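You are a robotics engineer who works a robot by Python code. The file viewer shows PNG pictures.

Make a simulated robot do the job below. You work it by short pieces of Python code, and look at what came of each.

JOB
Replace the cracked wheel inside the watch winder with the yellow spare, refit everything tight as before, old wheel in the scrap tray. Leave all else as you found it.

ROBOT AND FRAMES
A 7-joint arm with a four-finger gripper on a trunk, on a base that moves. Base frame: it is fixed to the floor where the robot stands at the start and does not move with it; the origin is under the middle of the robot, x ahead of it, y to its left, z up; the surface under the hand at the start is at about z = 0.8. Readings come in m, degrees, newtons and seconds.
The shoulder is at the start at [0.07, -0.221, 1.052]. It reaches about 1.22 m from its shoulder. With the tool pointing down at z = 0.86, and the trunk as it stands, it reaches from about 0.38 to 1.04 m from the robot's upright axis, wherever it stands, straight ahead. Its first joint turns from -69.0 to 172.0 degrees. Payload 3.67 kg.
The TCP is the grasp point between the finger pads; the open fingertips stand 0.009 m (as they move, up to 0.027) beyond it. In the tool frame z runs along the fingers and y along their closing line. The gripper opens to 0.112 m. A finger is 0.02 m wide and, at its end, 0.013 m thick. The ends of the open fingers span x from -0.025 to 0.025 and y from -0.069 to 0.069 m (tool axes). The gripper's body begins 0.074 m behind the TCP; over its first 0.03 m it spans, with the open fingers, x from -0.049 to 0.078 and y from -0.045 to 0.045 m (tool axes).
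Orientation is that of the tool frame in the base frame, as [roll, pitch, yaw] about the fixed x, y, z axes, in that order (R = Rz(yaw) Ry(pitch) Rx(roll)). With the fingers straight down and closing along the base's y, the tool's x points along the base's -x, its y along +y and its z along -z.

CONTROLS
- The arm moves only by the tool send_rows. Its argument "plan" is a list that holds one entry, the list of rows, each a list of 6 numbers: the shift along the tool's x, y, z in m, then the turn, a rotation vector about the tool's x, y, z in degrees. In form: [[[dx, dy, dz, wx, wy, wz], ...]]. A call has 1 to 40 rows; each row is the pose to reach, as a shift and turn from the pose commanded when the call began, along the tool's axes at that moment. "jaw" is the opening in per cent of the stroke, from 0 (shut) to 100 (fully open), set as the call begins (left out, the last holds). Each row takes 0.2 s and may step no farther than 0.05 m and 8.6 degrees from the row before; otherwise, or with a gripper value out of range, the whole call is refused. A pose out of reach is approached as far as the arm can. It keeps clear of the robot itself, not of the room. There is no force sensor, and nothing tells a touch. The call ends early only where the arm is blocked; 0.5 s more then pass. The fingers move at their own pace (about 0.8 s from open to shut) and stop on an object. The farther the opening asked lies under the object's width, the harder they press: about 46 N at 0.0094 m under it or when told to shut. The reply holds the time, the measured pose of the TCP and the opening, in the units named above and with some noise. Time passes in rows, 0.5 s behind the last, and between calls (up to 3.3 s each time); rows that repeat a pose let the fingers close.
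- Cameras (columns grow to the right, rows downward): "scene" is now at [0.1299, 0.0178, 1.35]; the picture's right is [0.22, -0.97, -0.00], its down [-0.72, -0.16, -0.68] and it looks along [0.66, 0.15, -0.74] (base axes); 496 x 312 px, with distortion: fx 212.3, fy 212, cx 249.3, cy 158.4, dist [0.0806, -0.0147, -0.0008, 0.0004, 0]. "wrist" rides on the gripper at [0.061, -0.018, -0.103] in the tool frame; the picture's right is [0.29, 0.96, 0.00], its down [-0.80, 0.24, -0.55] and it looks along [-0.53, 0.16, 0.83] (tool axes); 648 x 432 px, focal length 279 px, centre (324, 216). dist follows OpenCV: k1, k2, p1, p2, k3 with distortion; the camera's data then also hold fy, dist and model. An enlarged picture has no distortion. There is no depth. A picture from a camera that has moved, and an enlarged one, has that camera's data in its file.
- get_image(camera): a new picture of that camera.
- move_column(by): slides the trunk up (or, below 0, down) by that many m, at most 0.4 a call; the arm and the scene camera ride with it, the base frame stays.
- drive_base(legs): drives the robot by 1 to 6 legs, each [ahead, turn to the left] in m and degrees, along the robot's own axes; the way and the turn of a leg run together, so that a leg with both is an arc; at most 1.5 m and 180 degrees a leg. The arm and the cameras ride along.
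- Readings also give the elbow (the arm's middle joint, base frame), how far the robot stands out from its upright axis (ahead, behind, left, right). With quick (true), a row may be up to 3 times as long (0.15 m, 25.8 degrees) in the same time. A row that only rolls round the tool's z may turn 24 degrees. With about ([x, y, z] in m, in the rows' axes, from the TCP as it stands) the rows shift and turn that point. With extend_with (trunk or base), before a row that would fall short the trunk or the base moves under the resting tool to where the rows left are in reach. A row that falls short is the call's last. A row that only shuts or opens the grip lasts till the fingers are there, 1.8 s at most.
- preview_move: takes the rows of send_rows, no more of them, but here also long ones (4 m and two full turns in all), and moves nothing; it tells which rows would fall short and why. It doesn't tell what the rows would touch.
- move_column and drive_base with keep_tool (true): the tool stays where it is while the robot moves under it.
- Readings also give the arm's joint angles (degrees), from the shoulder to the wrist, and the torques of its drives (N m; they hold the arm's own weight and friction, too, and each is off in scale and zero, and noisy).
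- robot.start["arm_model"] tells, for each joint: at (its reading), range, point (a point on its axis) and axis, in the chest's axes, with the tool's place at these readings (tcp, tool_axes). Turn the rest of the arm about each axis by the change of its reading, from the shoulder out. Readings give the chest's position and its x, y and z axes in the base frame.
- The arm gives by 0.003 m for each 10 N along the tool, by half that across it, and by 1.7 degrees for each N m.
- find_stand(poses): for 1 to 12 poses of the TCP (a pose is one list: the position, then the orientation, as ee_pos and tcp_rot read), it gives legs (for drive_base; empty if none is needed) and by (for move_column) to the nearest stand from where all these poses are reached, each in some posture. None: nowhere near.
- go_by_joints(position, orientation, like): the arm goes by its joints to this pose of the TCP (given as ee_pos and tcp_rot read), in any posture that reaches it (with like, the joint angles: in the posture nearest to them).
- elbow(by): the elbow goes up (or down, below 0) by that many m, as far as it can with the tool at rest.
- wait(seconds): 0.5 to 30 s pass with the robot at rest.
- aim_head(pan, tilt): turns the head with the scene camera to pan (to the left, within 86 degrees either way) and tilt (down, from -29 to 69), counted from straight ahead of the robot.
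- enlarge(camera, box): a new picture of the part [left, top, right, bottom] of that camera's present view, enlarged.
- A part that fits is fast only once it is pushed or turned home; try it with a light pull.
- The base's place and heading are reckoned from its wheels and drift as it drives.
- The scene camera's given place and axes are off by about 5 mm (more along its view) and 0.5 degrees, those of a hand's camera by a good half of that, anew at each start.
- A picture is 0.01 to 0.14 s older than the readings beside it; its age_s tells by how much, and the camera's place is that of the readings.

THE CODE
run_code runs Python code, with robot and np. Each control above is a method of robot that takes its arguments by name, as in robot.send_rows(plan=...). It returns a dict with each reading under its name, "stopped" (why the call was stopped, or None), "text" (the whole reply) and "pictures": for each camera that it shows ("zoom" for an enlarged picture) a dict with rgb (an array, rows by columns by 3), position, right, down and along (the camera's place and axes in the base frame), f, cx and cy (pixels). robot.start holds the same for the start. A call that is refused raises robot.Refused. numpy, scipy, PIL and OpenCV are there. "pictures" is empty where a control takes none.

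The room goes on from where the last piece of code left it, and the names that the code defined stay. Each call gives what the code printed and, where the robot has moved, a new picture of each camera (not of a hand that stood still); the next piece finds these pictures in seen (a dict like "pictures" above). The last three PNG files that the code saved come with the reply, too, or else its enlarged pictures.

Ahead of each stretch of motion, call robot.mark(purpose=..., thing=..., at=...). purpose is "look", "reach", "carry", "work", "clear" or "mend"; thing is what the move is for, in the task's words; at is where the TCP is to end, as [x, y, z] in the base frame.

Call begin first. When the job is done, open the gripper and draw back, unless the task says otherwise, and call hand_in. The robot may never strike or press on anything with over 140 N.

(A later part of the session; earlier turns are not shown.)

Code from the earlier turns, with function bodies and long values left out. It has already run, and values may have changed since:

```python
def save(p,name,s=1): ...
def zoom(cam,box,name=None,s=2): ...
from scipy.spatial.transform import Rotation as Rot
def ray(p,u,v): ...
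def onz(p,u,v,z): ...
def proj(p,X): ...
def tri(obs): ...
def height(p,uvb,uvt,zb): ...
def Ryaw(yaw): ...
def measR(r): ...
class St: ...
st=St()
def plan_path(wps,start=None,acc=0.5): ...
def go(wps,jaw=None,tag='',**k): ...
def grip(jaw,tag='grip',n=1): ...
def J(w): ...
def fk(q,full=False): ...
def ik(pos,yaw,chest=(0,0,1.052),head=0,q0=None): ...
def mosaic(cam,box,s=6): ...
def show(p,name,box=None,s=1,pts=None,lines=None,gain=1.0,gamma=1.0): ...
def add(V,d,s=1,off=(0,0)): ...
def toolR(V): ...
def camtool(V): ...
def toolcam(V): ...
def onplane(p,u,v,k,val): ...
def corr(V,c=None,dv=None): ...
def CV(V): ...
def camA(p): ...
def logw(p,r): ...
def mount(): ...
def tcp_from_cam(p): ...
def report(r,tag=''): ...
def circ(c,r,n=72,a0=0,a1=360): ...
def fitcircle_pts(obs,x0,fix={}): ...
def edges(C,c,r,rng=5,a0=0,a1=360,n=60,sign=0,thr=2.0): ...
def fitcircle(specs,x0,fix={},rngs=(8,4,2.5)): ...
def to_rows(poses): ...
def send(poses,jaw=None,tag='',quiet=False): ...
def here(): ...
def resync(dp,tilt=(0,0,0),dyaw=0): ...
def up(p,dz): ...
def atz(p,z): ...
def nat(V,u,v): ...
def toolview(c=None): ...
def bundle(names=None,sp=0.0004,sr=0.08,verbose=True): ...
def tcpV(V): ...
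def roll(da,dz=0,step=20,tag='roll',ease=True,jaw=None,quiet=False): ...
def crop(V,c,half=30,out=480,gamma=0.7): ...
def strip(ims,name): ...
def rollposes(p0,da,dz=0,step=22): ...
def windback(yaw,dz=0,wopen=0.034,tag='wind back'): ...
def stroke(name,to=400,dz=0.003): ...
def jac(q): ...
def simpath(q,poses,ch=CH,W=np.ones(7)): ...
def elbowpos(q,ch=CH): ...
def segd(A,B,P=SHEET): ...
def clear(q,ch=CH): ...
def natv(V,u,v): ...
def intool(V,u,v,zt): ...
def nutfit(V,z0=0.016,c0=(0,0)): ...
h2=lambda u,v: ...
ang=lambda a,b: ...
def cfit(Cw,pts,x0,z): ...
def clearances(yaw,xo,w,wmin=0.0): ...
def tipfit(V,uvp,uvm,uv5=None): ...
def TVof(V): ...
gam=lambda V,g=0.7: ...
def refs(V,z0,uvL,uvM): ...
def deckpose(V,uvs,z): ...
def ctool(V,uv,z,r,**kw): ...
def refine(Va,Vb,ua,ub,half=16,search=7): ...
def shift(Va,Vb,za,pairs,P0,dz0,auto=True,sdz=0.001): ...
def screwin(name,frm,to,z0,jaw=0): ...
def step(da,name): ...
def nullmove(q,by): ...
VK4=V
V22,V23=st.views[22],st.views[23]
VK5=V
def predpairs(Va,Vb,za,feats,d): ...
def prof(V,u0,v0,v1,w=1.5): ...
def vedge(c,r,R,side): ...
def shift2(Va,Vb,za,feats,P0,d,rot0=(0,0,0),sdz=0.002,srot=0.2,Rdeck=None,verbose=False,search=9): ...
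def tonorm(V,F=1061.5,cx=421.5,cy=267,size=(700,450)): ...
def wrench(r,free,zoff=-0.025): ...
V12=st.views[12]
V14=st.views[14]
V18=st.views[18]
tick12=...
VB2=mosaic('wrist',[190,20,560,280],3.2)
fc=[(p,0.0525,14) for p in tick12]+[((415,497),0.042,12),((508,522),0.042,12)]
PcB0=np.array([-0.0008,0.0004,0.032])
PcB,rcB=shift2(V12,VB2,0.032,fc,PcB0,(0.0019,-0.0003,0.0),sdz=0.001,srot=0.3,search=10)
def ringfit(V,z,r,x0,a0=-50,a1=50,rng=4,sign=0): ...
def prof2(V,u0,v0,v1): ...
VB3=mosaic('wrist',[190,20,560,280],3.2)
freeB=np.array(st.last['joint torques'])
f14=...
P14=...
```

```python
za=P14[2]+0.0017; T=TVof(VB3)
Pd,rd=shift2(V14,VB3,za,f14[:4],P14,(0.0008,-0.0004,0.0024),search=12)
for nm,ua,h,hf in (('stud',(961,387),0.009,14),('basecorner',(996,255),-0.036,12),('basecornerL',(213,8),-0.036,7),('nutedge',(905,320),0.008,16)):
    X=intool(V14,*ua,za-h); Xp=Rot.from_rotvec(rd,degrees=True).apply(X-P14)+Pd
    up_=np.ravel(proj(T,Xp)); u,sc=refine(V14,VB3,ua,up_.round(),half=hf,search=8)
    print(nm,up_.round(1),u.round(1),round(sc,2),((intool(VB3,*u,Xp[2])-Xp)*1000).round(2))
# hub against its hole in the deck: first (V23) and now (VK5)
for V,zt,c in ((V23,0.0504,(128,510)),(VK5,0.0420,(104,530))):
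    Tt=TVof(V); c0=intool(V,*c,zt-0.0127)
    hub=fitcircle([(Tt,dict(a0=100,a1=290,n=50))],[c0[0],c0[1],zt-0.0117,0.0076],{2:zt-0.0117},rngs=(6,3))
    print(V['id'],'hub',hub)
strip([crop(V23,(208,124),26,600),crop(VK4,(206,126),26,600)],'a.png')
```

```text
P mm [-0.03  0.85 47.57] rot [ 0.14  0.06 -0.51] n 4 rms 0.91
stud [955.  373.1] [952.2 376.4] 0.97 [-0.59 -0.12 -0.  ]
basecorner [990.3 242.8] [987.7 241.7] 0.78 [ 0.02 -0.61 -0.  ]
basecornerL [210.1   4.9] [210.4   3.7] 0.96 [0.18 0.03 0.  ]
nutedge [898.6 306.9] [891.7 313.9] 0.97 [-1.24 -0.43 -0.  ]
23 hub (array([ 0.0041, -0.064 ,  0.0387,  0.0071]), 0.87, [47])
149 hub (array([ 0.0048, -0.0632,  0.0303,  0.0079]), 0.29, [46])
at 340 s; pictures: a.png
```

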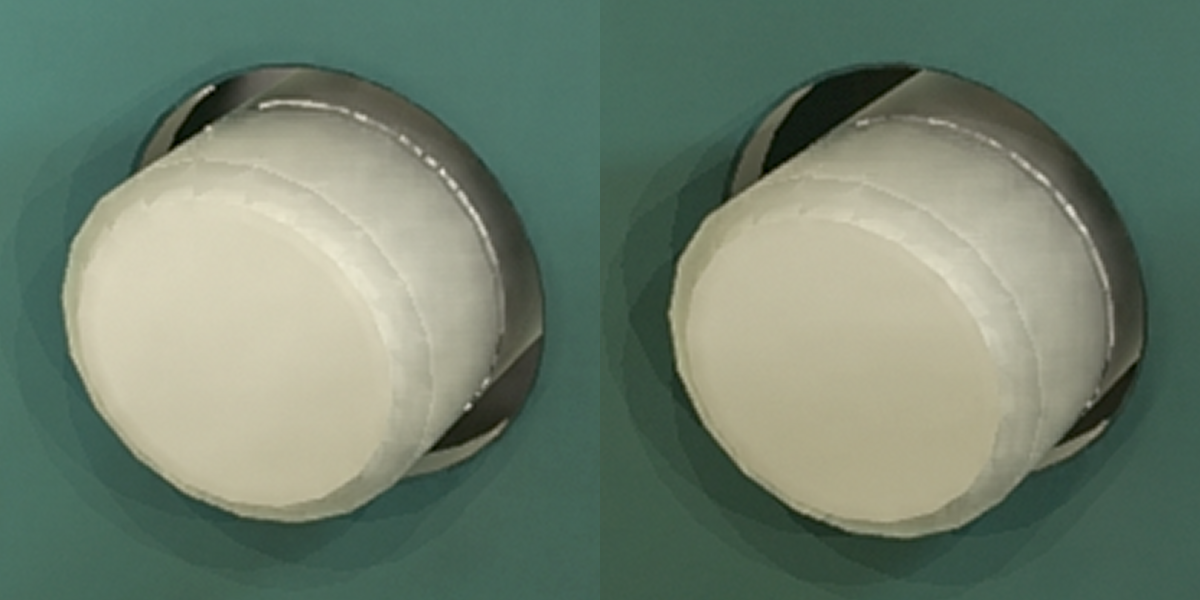

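```python
robot.mark(purpose='work',thing='press the blue watch cup onto its hub',at=[0.7314,0.1697,0.877])
go([(0.7314,0.1697,0.8935,267.2,0.025,0.001),(0.7314,0.1697,0.8770,267.2,0.025)],tag='cupB press')
print(wrench(st.last,freeB).round(2))
VB4=mosaic('wrist',[190,20,560,280],3.2); print(VB4['id'])
fB3=[((286,203),0.004),((673,322),0.004),((198,14),0.0,12),((1055,302),0.0),((952,376),0.009)]
PB4,rB4=shift2(VB3,VB4,Pd[2]+0.0017,fB3,Pd,(0.001,-0.001,-0.0144),sdz=0.004,search=22)
fcn=[((p[0]+1,p[1]-16),0.0525,14) for p in tick12]
print('cup in grip'); shift2(VB3,VB4,0.0332,fcn,PcB,(0,0,0),sdz=0.001,srot=0.5)
show(VB4,'a.png',gamma=0.8)
```

```text
cupB press t=341.2 cmd=[0.7314 0.1697 0.877 ] yaw=267.2 err=[0.9 0.4 5.6] [-0.  -0.2 -0.1] camerr=[-0.6 -1.6  5.2] [-0.05 -0.23 -0.2 ] w=0.0579 stop=None
   q=[130.0, 30.1, 46.3, 114.8, -64.1, -59.8, -1.3] tau=[43.26, -13.3, 12.39, -7.27, 0.44, 0.29, 0.1]
[ -3.71   0.84 -12.6   -0.1   -0.25  -0.05]
176
  P mm [ 1.52 -0.71 33.12] rot [0.02 0.05 0.15] n 4 rms 0.44
cup in grip
  P mm [ 0.66  0.24 33.18] rot [-0.   -0.04  0.  ] n 12 rms 0.04
at 341 s; pictures: scene, wrist, a.png
```

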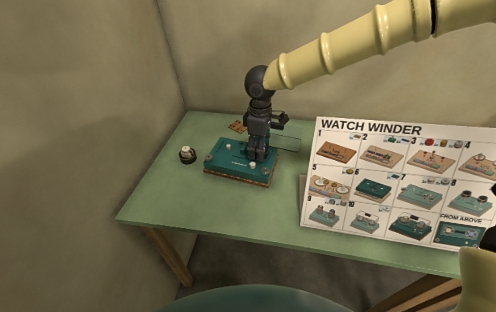

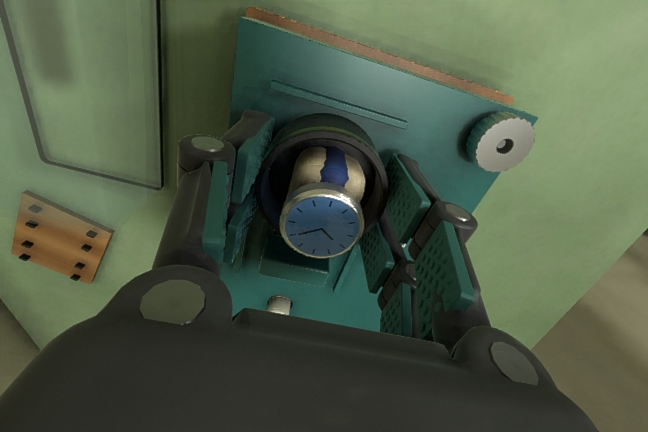

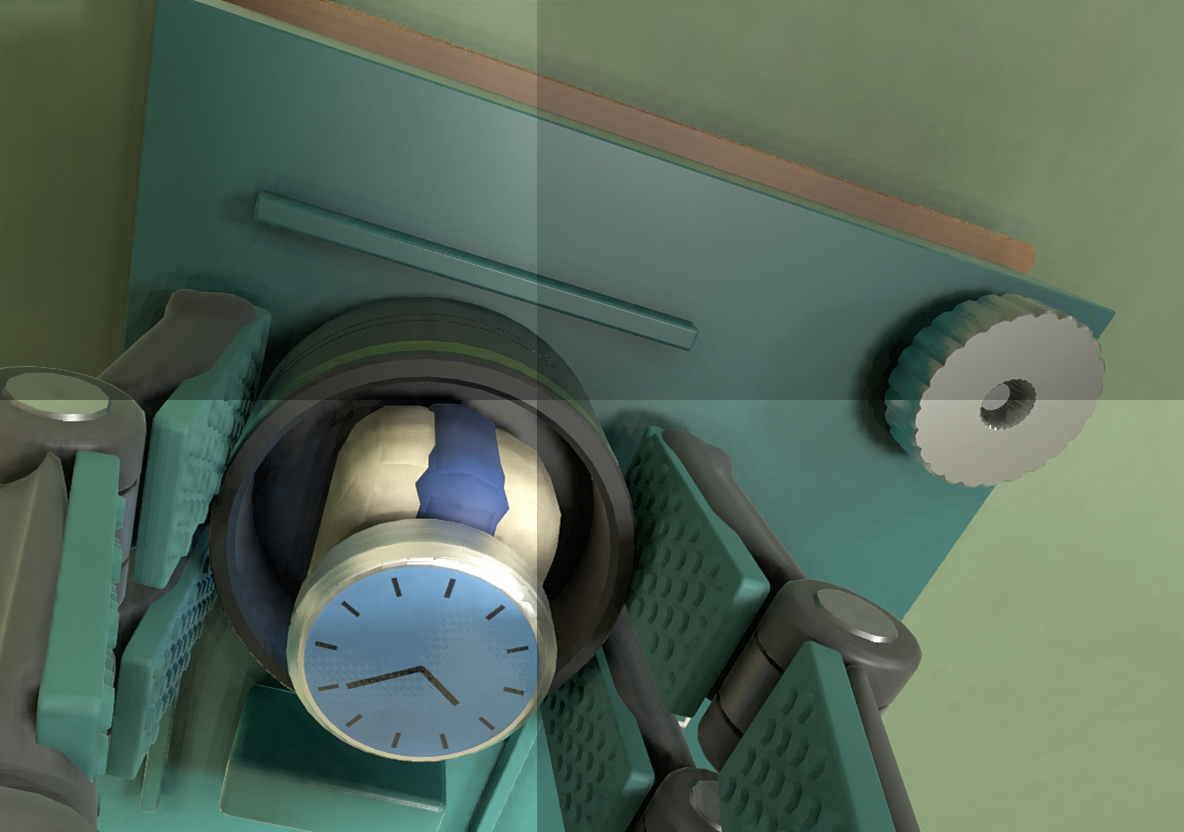

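```python
go([(0.7319,0.1695,0.8740,267.2,0.02)],tag='cupB press2'); print(wrench(st.last,freeB).round(2))
def measB(d):
    V=mosaic('wrist',[190,20,560,280],3.2)
    P,_=shift2(VB3,V,Pd[2]+0.0017,fB3[:2]+fB3[3:],Pd,(0.0012,-0.0012,-0.0144+d),sdz=0.004,search=14); return V,P
VB5,PB5=measB(0)
robot.mark(purpose='work',thing='light pull on the blue watch cup',at=[0.7319,0.1695,0.8832])
send([[0.7319,0.1695,z,267.2] for z in (0.877,0.880,0.8818,0.8826)],tag='cupB light pull'); print(wrench(st.last,freeB).round(2))
VB6,PB6=measB(0.0003); print('offset',0.8826-PB6[2],'free offset',0.8965-Pd[2])
```

```text
cupB press2 t=341.5 cmd=[0.7319 0.1695 0.874 ] yaw=267.2 err=[0.7 1.1 8.3] [-0.2 -0.3 -0.2] camerr=[ 1.8 -0.8  7.8] [-0.12 -0.16 -0.19] w=0.0579 stop=None
   q=[129.9, 29.9, 46.2, 114.6, -64.0, -59.9, -1.4] tau=[37.89, -15.31, 10.93, -6.69, 0.33, 1.37, 0.05]
[ -2.8    5.54 -21.88  -0.15  -0.22  -0.01]
  P mm [ 1.99 -0.47 32.24] rot [0.02 0.02 0.16] n 4 rms 0.33
cupB light pull t=342.4 cmd=[0.7319 0.1695 0.8826] yaw=267.2 err=[0.9 1.  0.2] [ 0.   0.1 -0.1] camerr=[-0.2 -0.1 -0.9] [-0.25  0.13 -0.15] w=0.0579 stop=None
   q=[130.0, 30.0, 46.2, 114.6, -63.7, -59.9, -1.7] tau=[52.63, -12.18, 17.17, -12.12, 0.17, 0.86, -0.01]
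[-1.04  2.1   1.23  0.02  0.03  0.01]
  P mm [ 1.93 -0.27 32.98] rot [ 0.11 -0.02  0.13] n 4 rms 0.45
offset 0.8496163610297305 free offset 0.8489265022131217
at 343 s; pictures: scene, wrist, 1371_zoom.png, 1372_zoom.png, 1373_zoom.png
```

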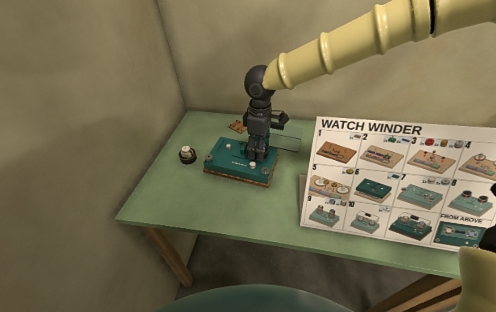

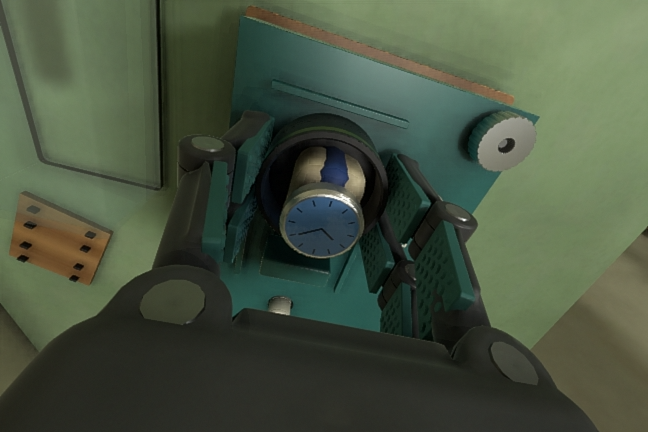

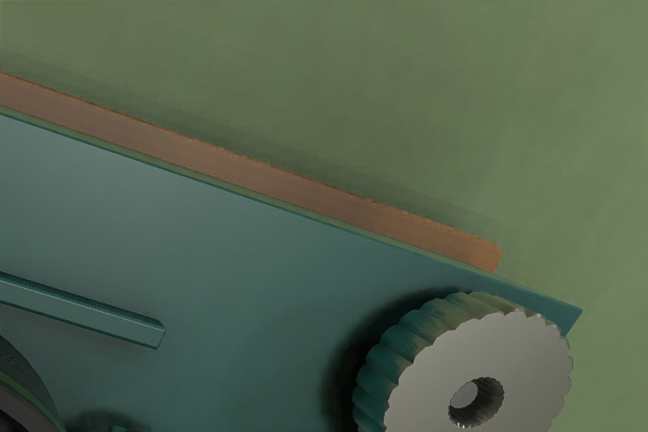

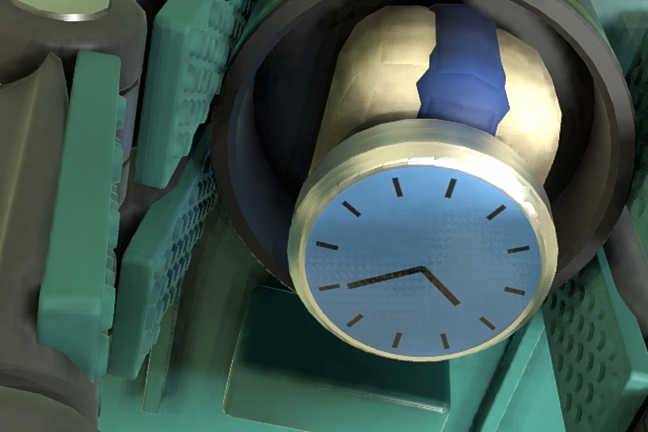

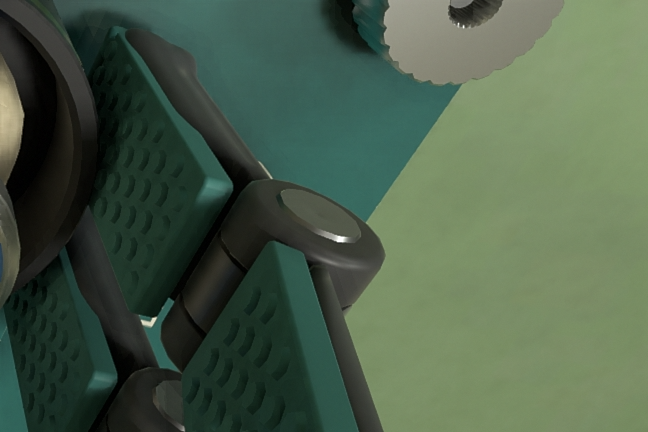

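```python
show(st.views[13],'a.png',s=2.5,gamma=0.7); show(st.views[16],'b.png',s=2,gamma=0.8)
show(st.views[17],'c.png',gamma=0.8)
```

```text
at 343 s; pictures: a.png, b.png, c.png
```

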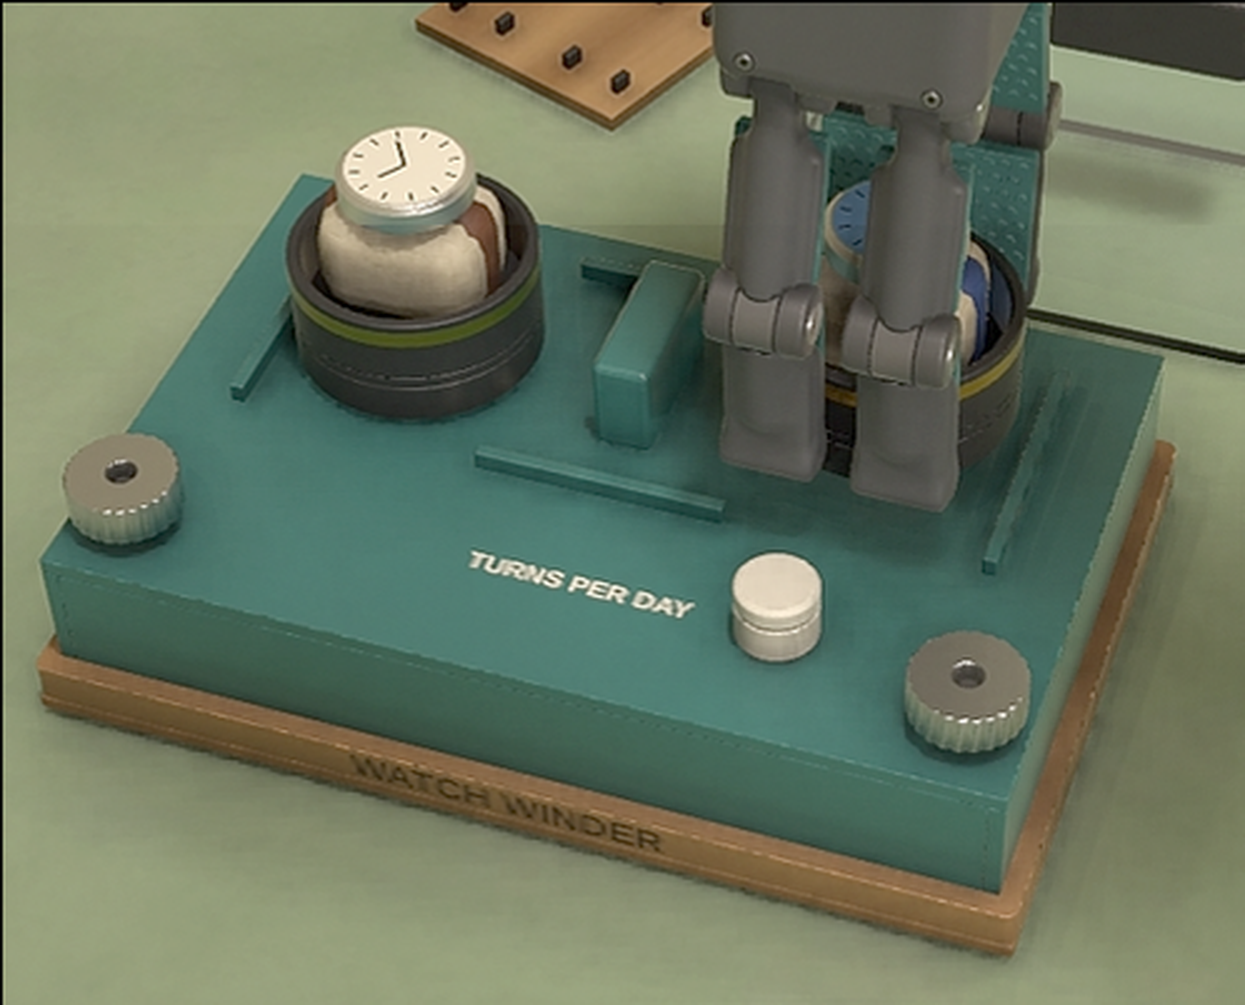

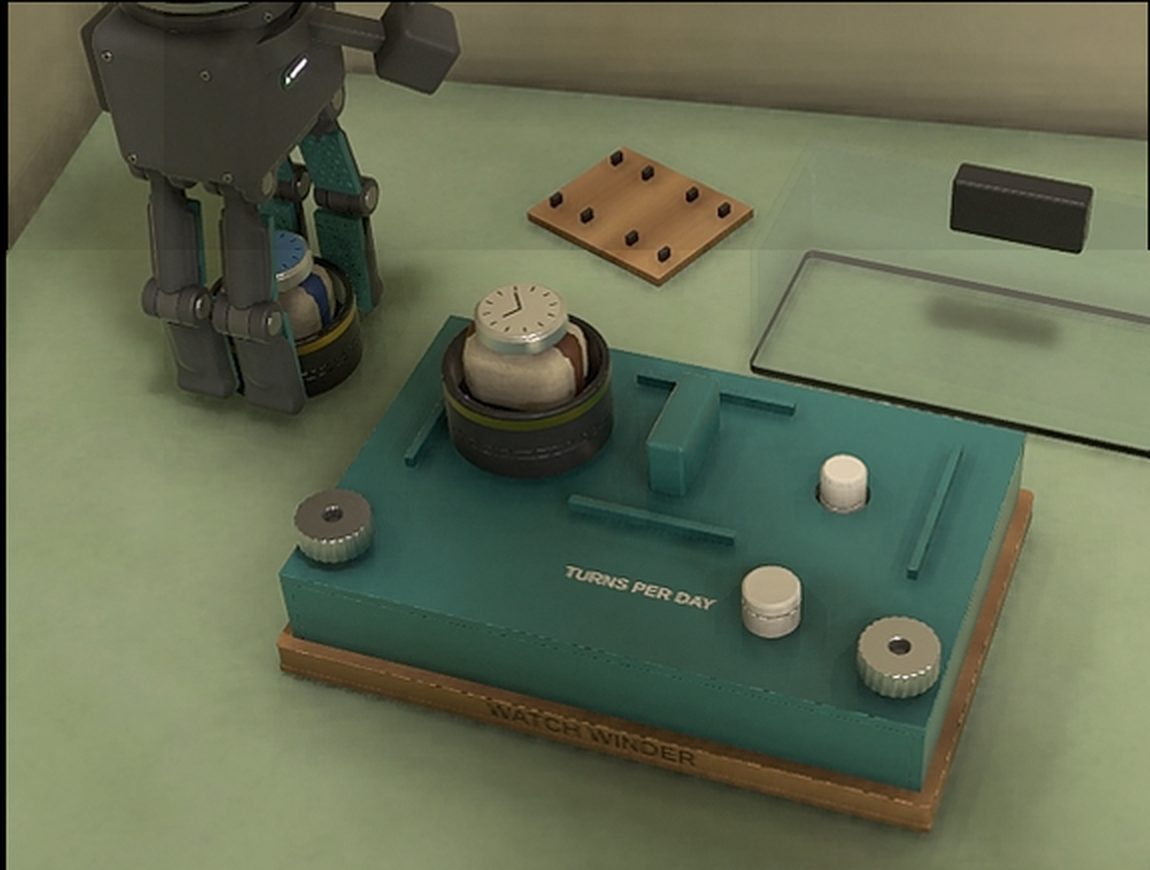

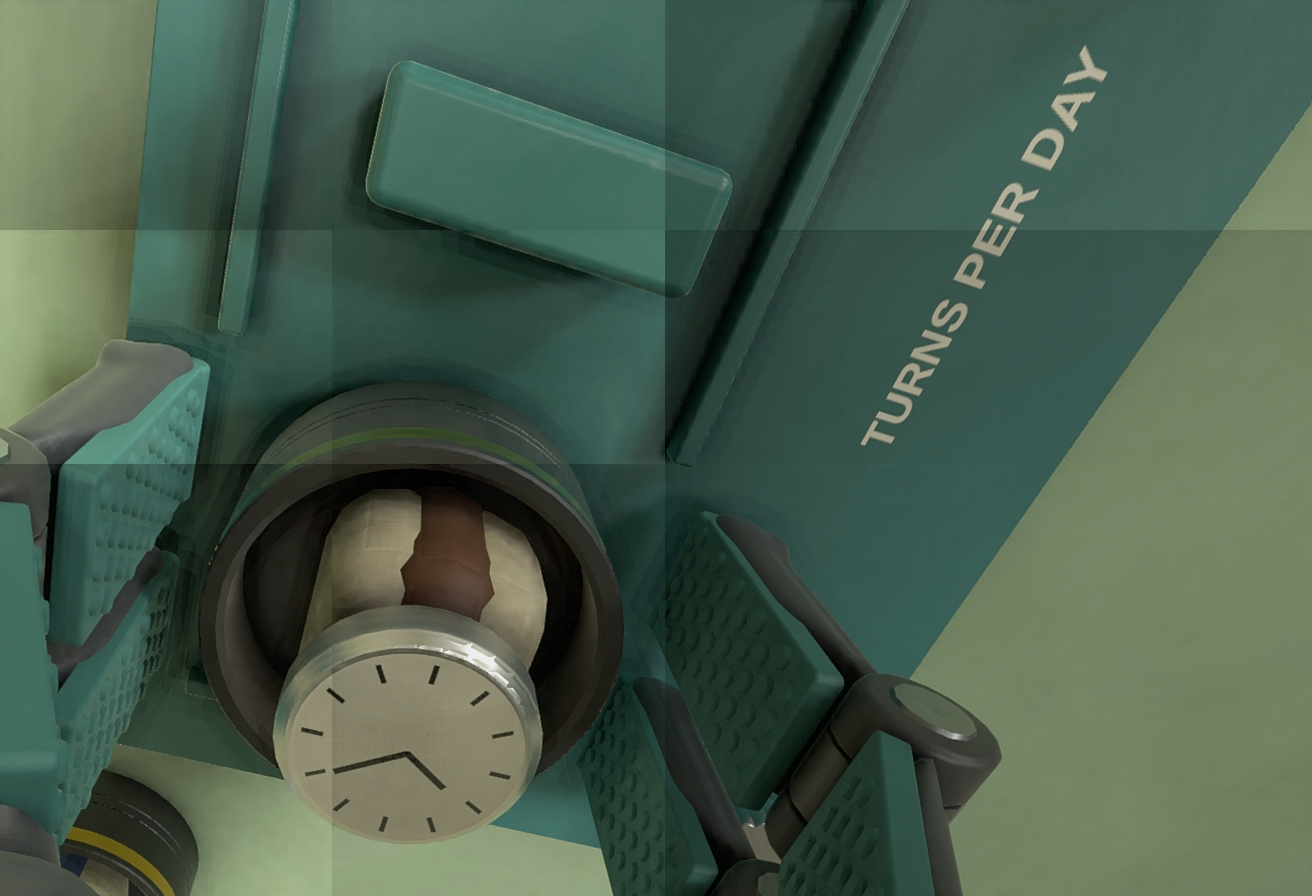

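```python
robot.mark(purpose='work',thing='press the blue watch cup home',at=[0.7319,0.1692,0.872])
go([(0.7320,0.1691,0.8715,267.2,0.03)],tag='cupB press3'); print(wrench(st.last,freeB).round(2))
VB7,PB7=measB(-0.0008)
go([(0.7320,0.1691,0.8805,267.2,0.04)],tag='cupB ease',quiet=True)
robot.mark(purpose='clear',thing='cup with the blue watch',at=[0.732,0.1691,0.94])
grip(J(0.071),'cupB release2')
VB8=mosaic('wrist',[190,20,560,280],3.2)
robot.mark(purpose='reach',thing='cup with the white watch',at=[0.6902,0.4259,0.8318])
go([(0.7320,0.1691,0.945,267.2,0.13,0.015),(0.6905,0.420,0.935,267,0.24,0.03),(0.6902,0.4262,0.885,267,0.10)],tag='above cupW')
VW1=mosaic('wrist',[170,20,560,280],3.2); print(VW1['id'])
show(VW1,'a.png',gamma=0.8)
VS3=mosaic('scene',[170,125,300,195],6); show(VS3,'b.png',s=1.7)
show(V18,'c.png',gamma=0.8)
```

```text
cupB press3 t=343.3 cmd=[0.732  0.1691 0.8715] yaw=267.2 err=[ 0.5  1.2 10.6] [-0.  -0.3 -0.2] camerr=[-0.7 -0.2 10.1] [ 0.03 -0.32 -0.22] w=0.0579 stop=None
   q=[129.9, 30.0, 46.3, 114.7, -64.2, -59.9, -1.3] tau=[32.41, -15.95, 8.36, -4.28, 0.39, 1.01, 0.05]
[ -3.87   4.96 -29.59  -0.25  -0.35   0.01]
  P mm [ 1.87 -0.39 31.98] rot [-0.01 -0.    0.16] n 4 rms 0.34
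cupB release2 t=344.5 cmd=[0.732  0.1691 0.8805] yaw=267.2 err=[-0.3  1.2  0. ] [ 0.  -0.  -0.3] camerr=[ 0.2 -0.9 -0.7] [ 0.06  0.04 -0.2 ] w=0.0709 stop=None
   q=[130.0, 30.1, 46.2, 114.7, -63.9, -59.8, -1.5] tau=[50.27, -10.07, 15.7, -12.11, 0.01, 0.17, -0.06]
above cupW t=347.1 cmd=[0.6902 0.4262 0.885 ] yaw=267.0 err=[-1.2  2.9  0.4] [-0.1  0.  -0.1] camerr=[-0.1  1.1  0.1] [-0.06 -0.02  0.03] w=0.0709 stop=None
   q=[121.7, 4.6, 55.8, 91.8, -55.0, -62.7, 3.0] tau=[59.96, 7.5, 15.03, -14.12, -0.07, 0.26, 0.02]
181
at 347 s; pictures: scene, wrist, a.png, b.png, c.png
```

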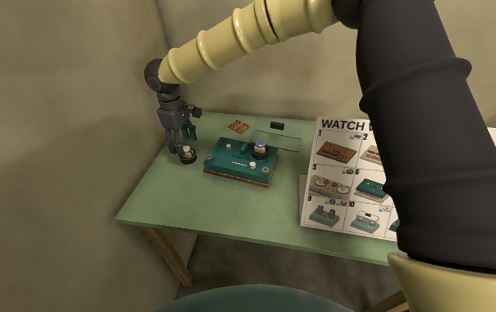

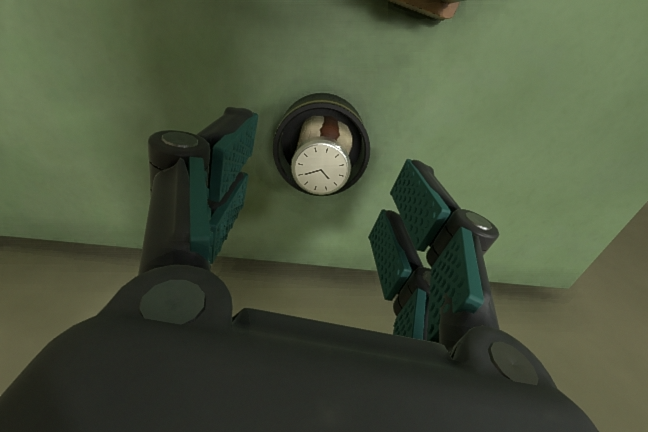

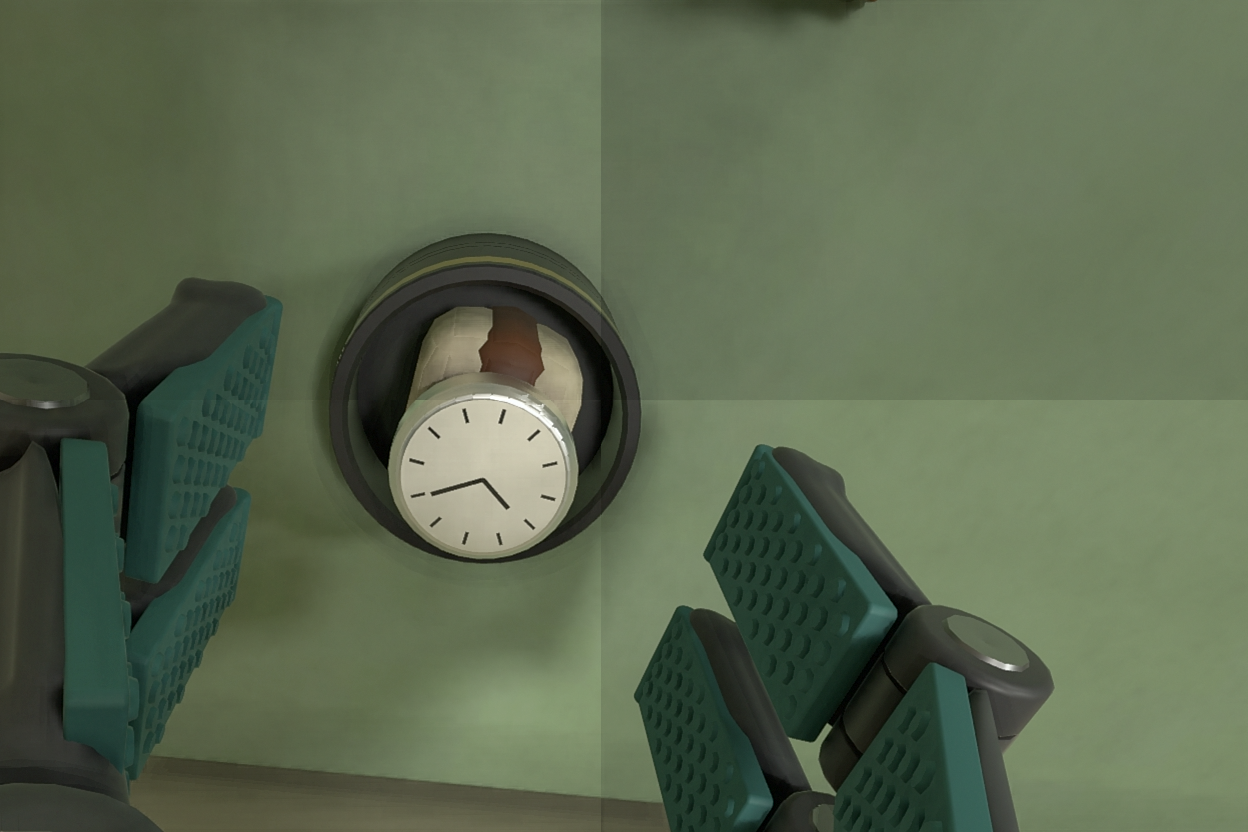

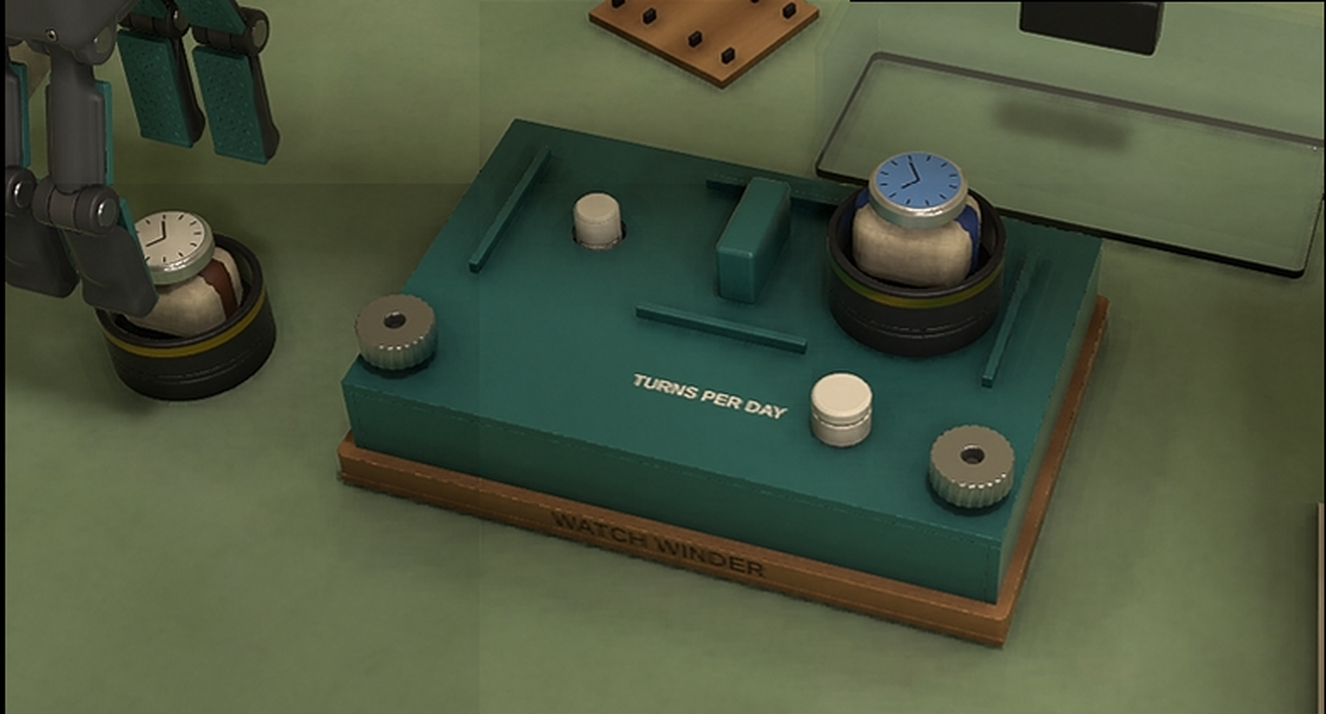

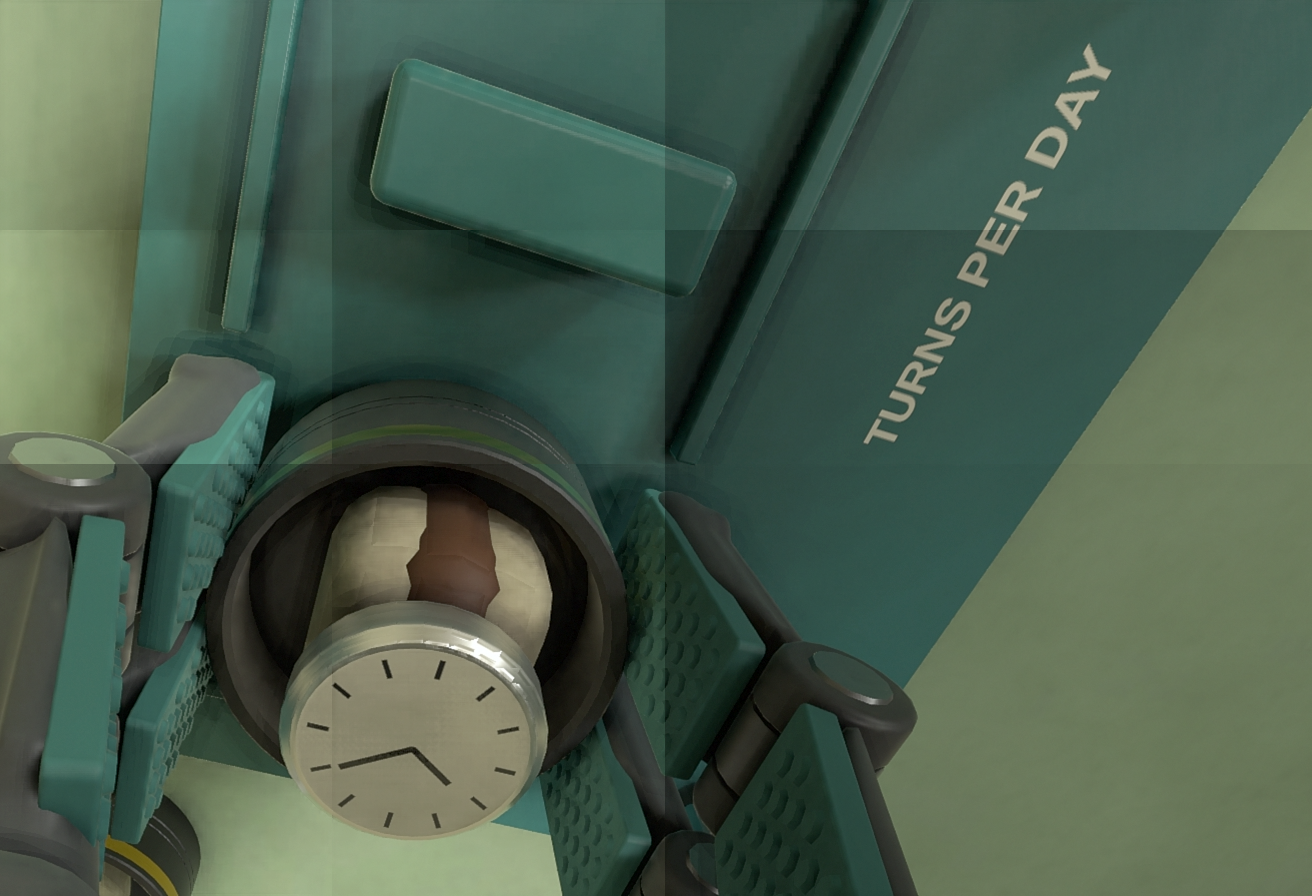

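```python
tick18=[(388,669),(440,669),(485,695),(508,730),(504,771),(478,803),(436,821),(389,820),(346,801),(320,768),(317,727),(341,690)]
tickw=[(465,416),(502,416),(534,435),(549,464),(548,498),(529,524),(499,538),(465,538),(435,523),(418,495),(417,461),(433,433)]
A=np.array([intool(V18,*p,-0.0205) for p in tick18]); ca=A.mean(0); ra=np.linalg.norm(A-ca,axis=1).mean(); print(ca*1000,ra*1000)
for z in (0.0326,0.034,0.035):
    B=np.array([intool(VW1,*p,z) for p in tickw]); cb=B.mean(0); print(z,cb*1000,np.linalg.norm(B-cb,axis=1).mean()*1000, np.degrees(np.mean(np.angle(((B-cb)[:,0]+1j*(B-cb)[:,1])/((A-ca)[:,0]+1j*(A-ca)[:,1])))))
# hubs and the blue cup in the scene, against the start
Nb=tonorm(VS3); Na=tonorm(st.views[20])
for n,p,h in (('text',(385,296),14),('knob',(436,300),20),('hubL',(316,205),12),('ribL',(257,228),10),('nutL',(217,260),20),('nutR',(499,326),22),('handle',(382,225),14)):
    u,sc=refine(Na,Nb,p,p,half=h,search=8); print(n,(u-p).round(2),round(sc,2))
```

```text
[  0.805   -0.2213 -20.5   ] 11.303145075287219
0.0326 [ 2.6111 -0.7518 32.6   ] 11.229664877911423 -0.0186513301331561
0.034 [ 2.0013 -0.5894 34.    ] 11.345752141219606 -0.018651330133151865
0.035 [ 1.5657 -0.4734 35.    ] 11.42867161501116 -0.018651330133154495
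text [2.72 1.  ] 0.98
knob [1.71 0.52] 0.98
hubL [2.1  0.66] 0.97
ribL [2.33 1.06] 0.91
nutL [2.68 0.4 ] 0.89
nutR [2.09 0.55] 0.95
handle [1.93 1.5 ] 0.88
at 347 s; pictures: none, as the robot has not moved
```

```python
go([(0.6904,0.4252,0.8312,267,0.09)],tag='cupW down2')
grip(0,'cupW grip2')
VW2=mosaic('wrist',[190,0,600,280],3.2); print(VW2['id'])
fcw=[(p,0.0525,14) for p in tick18]+[((408,568),0.042,12),((499,589),0.042,12)]
PcW0=np.array([-0.0008,0.0004,0.032])
PcW,rcW=shift2(V18,VW2,0.032,fcw,PcW0,(0,0,0.0),sdz=0.001,srot=0.3,search=18)
assert 0.055<st.last['gripper_width']<0.060 and np.linalg.norm(PcW-PcW0)<0.004
d=PcW-PcW0
tgt=np.array([0.7366,0.2825])-Ryaw(267.2).apply(d)[:2]; print(tgt)
robot.mark(purpose='carry',thing='cup with the white watch onto the left hub',at=[float(tgt[0]),float(tgt[1]),0.881])
go([(0.6904,0.4252,0.925,267,0.13,0.03),(*tgt,0.922,267.2,0.2,0.015),(*tgt,0.8965,267.2,0.06)],tag='cupW over hub')
freeW=np.array(st.last['joint torques'])
VW3=mosaic('wrist',[190,0,600,280],3.2); print(VW3['id'])
f18=[((236,322),0.004),((684,452),0.004),((400,72),0.02),((724,180),0.02),((384,195),0.02),((885,425),0.0),((980,255),0.0),((1090,70),0.0)]
PW3,rW3=shift2(V18,VW3,0.0337,f18,PcW0,(d[0],d[1],0.0155),search=20)
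show(VW3,'a.png',gamma=0.8)
```

```text
cupW down2 t=348.4 cmd=[0.6904 0.4252 0.8312] yaw=267.0 err=[ 1.3 -0.7 -2. ] [-0.1  0.  -0.1] camerr=[ 1.1 -0.7 -1.5] [ 0.14 -0.04  0.01] w=0.0709 stop=None
   q=[119.0, 3.6, 53.2, 92.4, -57.3, -58.7, 4.2] tau=[60.54, 5.03, 15.29, -13.9, -0.15, 0.35, 0.03]
cupW grip2 t=349.3 cmd=[0.6904 0.4252 0.8312] yaw=267.0 err=[ 0.1 -0.1 -0.9] [0.  0.2 0. ] camerr=[ 0.4 -0.9 -0.2] [0.1  0.05 0.05] w=0.057 stop=None
   q=[119.0, 3.7, 53.3, 92.5, -57.1, -58.7, 4.1] tau=[60.4, 4.97, 14.75, -12.91, -0.09, 0.28, 0.07]
183
  P mm [-2.1   0.84 31.55] rot [0.23 0.29 0.54] n 14 rms 0.29
[0.737  0.2812]
cupW over hub t=351.8 cmd=[0.737  0.2812 0.8965] yaw=267.2 err=[ 0.3 -0.4 -0.3] [ 0.   0.2 -0.2] camerr=[ 1.1 -2.5 -1.2] [ 0.01  0.04 -0.26] w=0.057 stop=None
   q=[126.2, 19.4, 51.1, 103.8, -58.6, -61.5, -1.3] tau=[57.46, -3.1, 15.88, -13.33, -0.08, 0.26, 0.04]
184
  P mm [-3.29  2.16 47.71] rot [-0.34  0.16 -0.41] n 6 rms 2.14
at 352 s; pictures: scene, wrist, a.png
```

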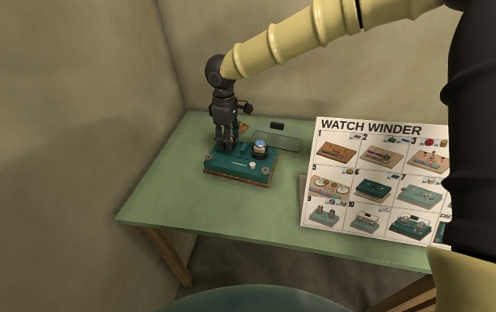

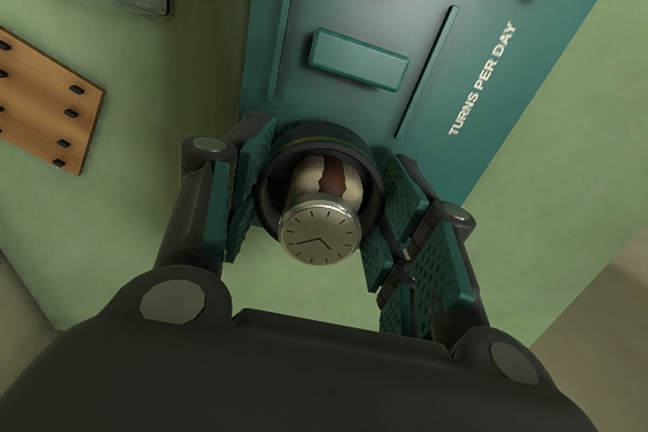

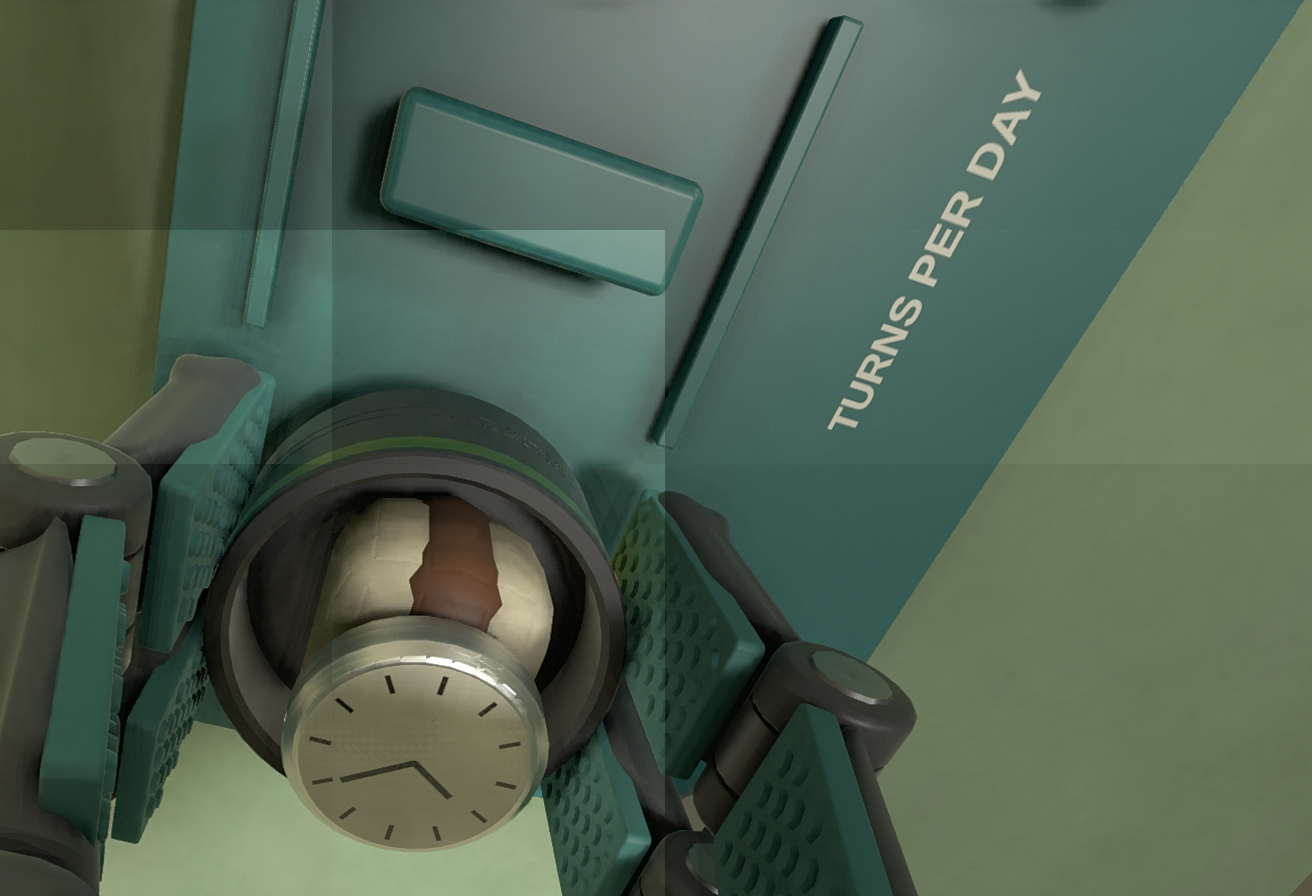

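```python
prs=[((223,328),(245,323),0.004),((247,331),(264,326),0.004),((693,464),(672,448),0.002),((670,456),(651,439),0.002)]
for ua,ub in (((885,425),(846,412)),((940,325),(897,322)),((985,255),(935,258)),((1050,145),(990,160)),((1090,70),(1024,92))):
    u,sc=refine(V18,VW3,ua,ub,half=16,search=10); print(ua,u.round(1),round(sc,2)); prs.append((ua,tuple(u),0.0))
PWd=shift(V18,VW3,0.0337,prs,PcW0,0.016,auto=False,sdz=0.002); print(PWd*1000,PcW*1000)
# is the watch shifted in its cup? compare the cup's own rings
print(prof2(V18,322,114,152)); print(prof2(VW3,322,114,152))
for V,x0 in ((V18,-0.0008),(VW3,-0.002)):
    T=TVof(V); print(V['id'],fitcircle([(T,dict(a0=-130,a1=-70,n=30)),(T,dict(a0=70,a1=130,n=30))],[x0+0.0015,0.0003,0.003,0.029],{2:0.003},rngs=(5,3)))
strip([crop(V18,(322,190),80,640),crop(VW3,(322,190),80,640)],'a.png')
```

```text
(885, 425) [847.2 412.5] 0.91
(940, 325) [894.6 320.1] 0.94
(985, 255) [933.4 258.2] 0.95
(1050, 145) [988.3 159.5] 0.81
(1090, 70) [1021.3   92.3] 0.97
  shift mm [-2.04  0.82 14.27] rot [ 0.02 -0.06  0.04] res [-0.8  0.   1.9 -0.2 -0.4 -0.1 -0.5  1.5 -0.7 -0.3 -0.5  0.7 -0.3 -0.8  0.3 -0.7  0.8 -0.1]
[-2.843   1.221  46.2671] [-2.095   0.8363 31.554 ]
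[(118.4, 14), (123.7, 32), (124.25, 33), (126.25, 12), (132.6, 33), (134.15, 16), (135.3, 25), (135.85, 17), (138.55, 23), (143.85, 30), (145.55, 58)]
[(119.0, 19), (126.9, 11), (136.35, 42), (139.05, 14), (139.7, 38), (141.2, 17), (142.55, 34), (147.85, 88), (149.35, 55), (151.75, 13)]
18 (array([0.0007, 0.0001, 0.003 , 0.0291]), 1.29, [27, 29])
184 (array([-0.0012,  0.0001,  0.003 ,  0.0292]), 1.09, [29, 23])
at 352 s; pictures: a.png
```

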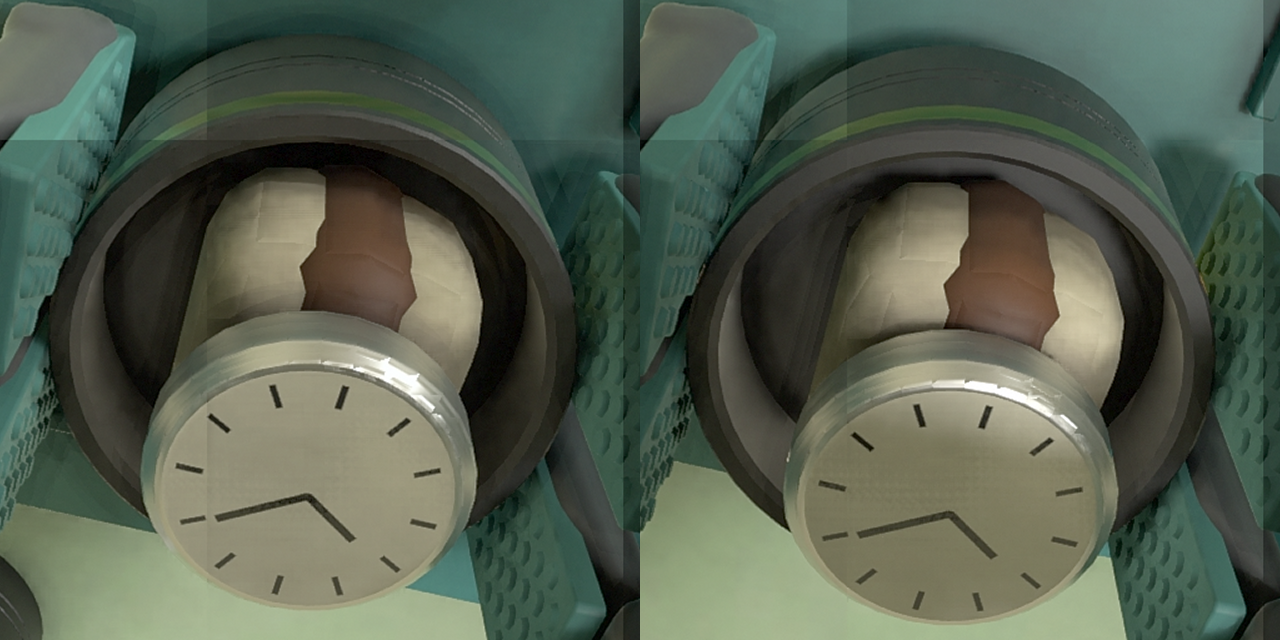

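```python
robot.mark(purpose='work',thing='press the white watch cup onto its hub',at=[0.7367,0.2817,0.872])
r=go([(0.7367,0.2817,0.8935,267.2,0.025,0.001),(0.7367,0.2817,0.8790,267.2,0.025)],tag='cupW seat'); print(wrench(r,freeW).round(2))
assert r['ee_pos'][2]<0.8845
go([(0.7367,0.2817,0.8712,267.2,0.025)],tag='cupW press'); print(wrench(st.last,freeW).round(2))
fW3=[((255,316),0.004),((662,438),0.004),((408,100),0.02),((690,192),0.02),((392,205),0.02),((847,412),0.0),((933,258),0.0),((1021,92),0.0),((846,28),0.004)]
def measW(d):
    V=mosaic('wrist',[190,0,600,280],3.2)
    P,_=shift2(VW3,V,PWd[2]+0.0017,fW3,PWd,(0.0008,-0.0004,-0.0150+d),sdz=0.004,search=18); return V,P
VW4,PW4=measW(-0.0005)
robot.mark(purpose='work',thing='light pull on the white watch cup',at=[0.7367,0.2817,0.882])
send([[0.7367,0.2817,z,267.2] for z in (0.875,0.879,0.8810,0.8817)],tag='cupW light pull'); print(wrench(st.last,freeW).round(2))
VW5,PW5=measW(0); print('offset',0.8817-PW5[2],'free offset',0.8965-PWd[2])
show(VW5,'a.png',gamma=0.8)
```

```text
cupW seat t=353.1 cmd=[0.7367 0.2817 0.879 ] yaw=267.2 err=[1.2 0.1 2.6] [ 0.1  0.1 -0.2] camerr=[ 0.8 -0.3  2.8] [ 0.13  0.03 -0.17] w=0.057 stop=None
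   q=[125.4, 19.1, 50.7, 104.0, -59.6, -60.5, -0.7] tau=[50.14, -4.55, 13.59, -11.08, 0.17, 0.23, -0.02]
[-1.1   1.   -9.14 -0.1   0.05  0.06]
cupW press t=353.7 cmd=[0.7367 0.2817 0.8712] yaw=267.2 err=[0.5 0.5 8.3] [ 0.2 -0.1 -0.2] camerr=[-0.1 -0.7  9.1] [ 0.17 -0.07 -0.12] w=0.057 stop=None
   q=[125.3, 19.0, 50.5, 103.9, -59.6, -60.2, -0.7] tau=[39.82, -8.27, 9.38, -8.31, 0.0, 0.76, -0.07]
[ -0.81   4.45 -24.77  -0.28  -0.06   0.12]
  P mm [-1.06  0.67 30.52] rot [0.1  0.15 0.1 ] n 8 rms 0.68
cupW light pull t=354.9 cmd=[0.7367 0.2817 0.8817] yaw=267.2 err=[ 0.5 -0.7  0.2] [ 0.1  0.1 -0.2] camerr=[ 0.8 -1.1  0.1] [ 0.11  0.06 -0.29] w=0.057 stop=None
   q=[125.5, 19.0, 50.5, 104.0, -59.3, -60.3, -0.8] tau=[57.3, -2.24, 15.73, -13.16, 0.04, 0.17, 0.01]
[-0.22 -0.73  0.17  0.07  0.09  0.02]
  P mm [-1.32  1.04 31.31] rot [ 0.05 -0.07  0.02] n 9 rms 0.99
offset 0.8503912847766865 free offset 0.8502329420969283
at 355 s; pictures: scene, wrist, a.png
```

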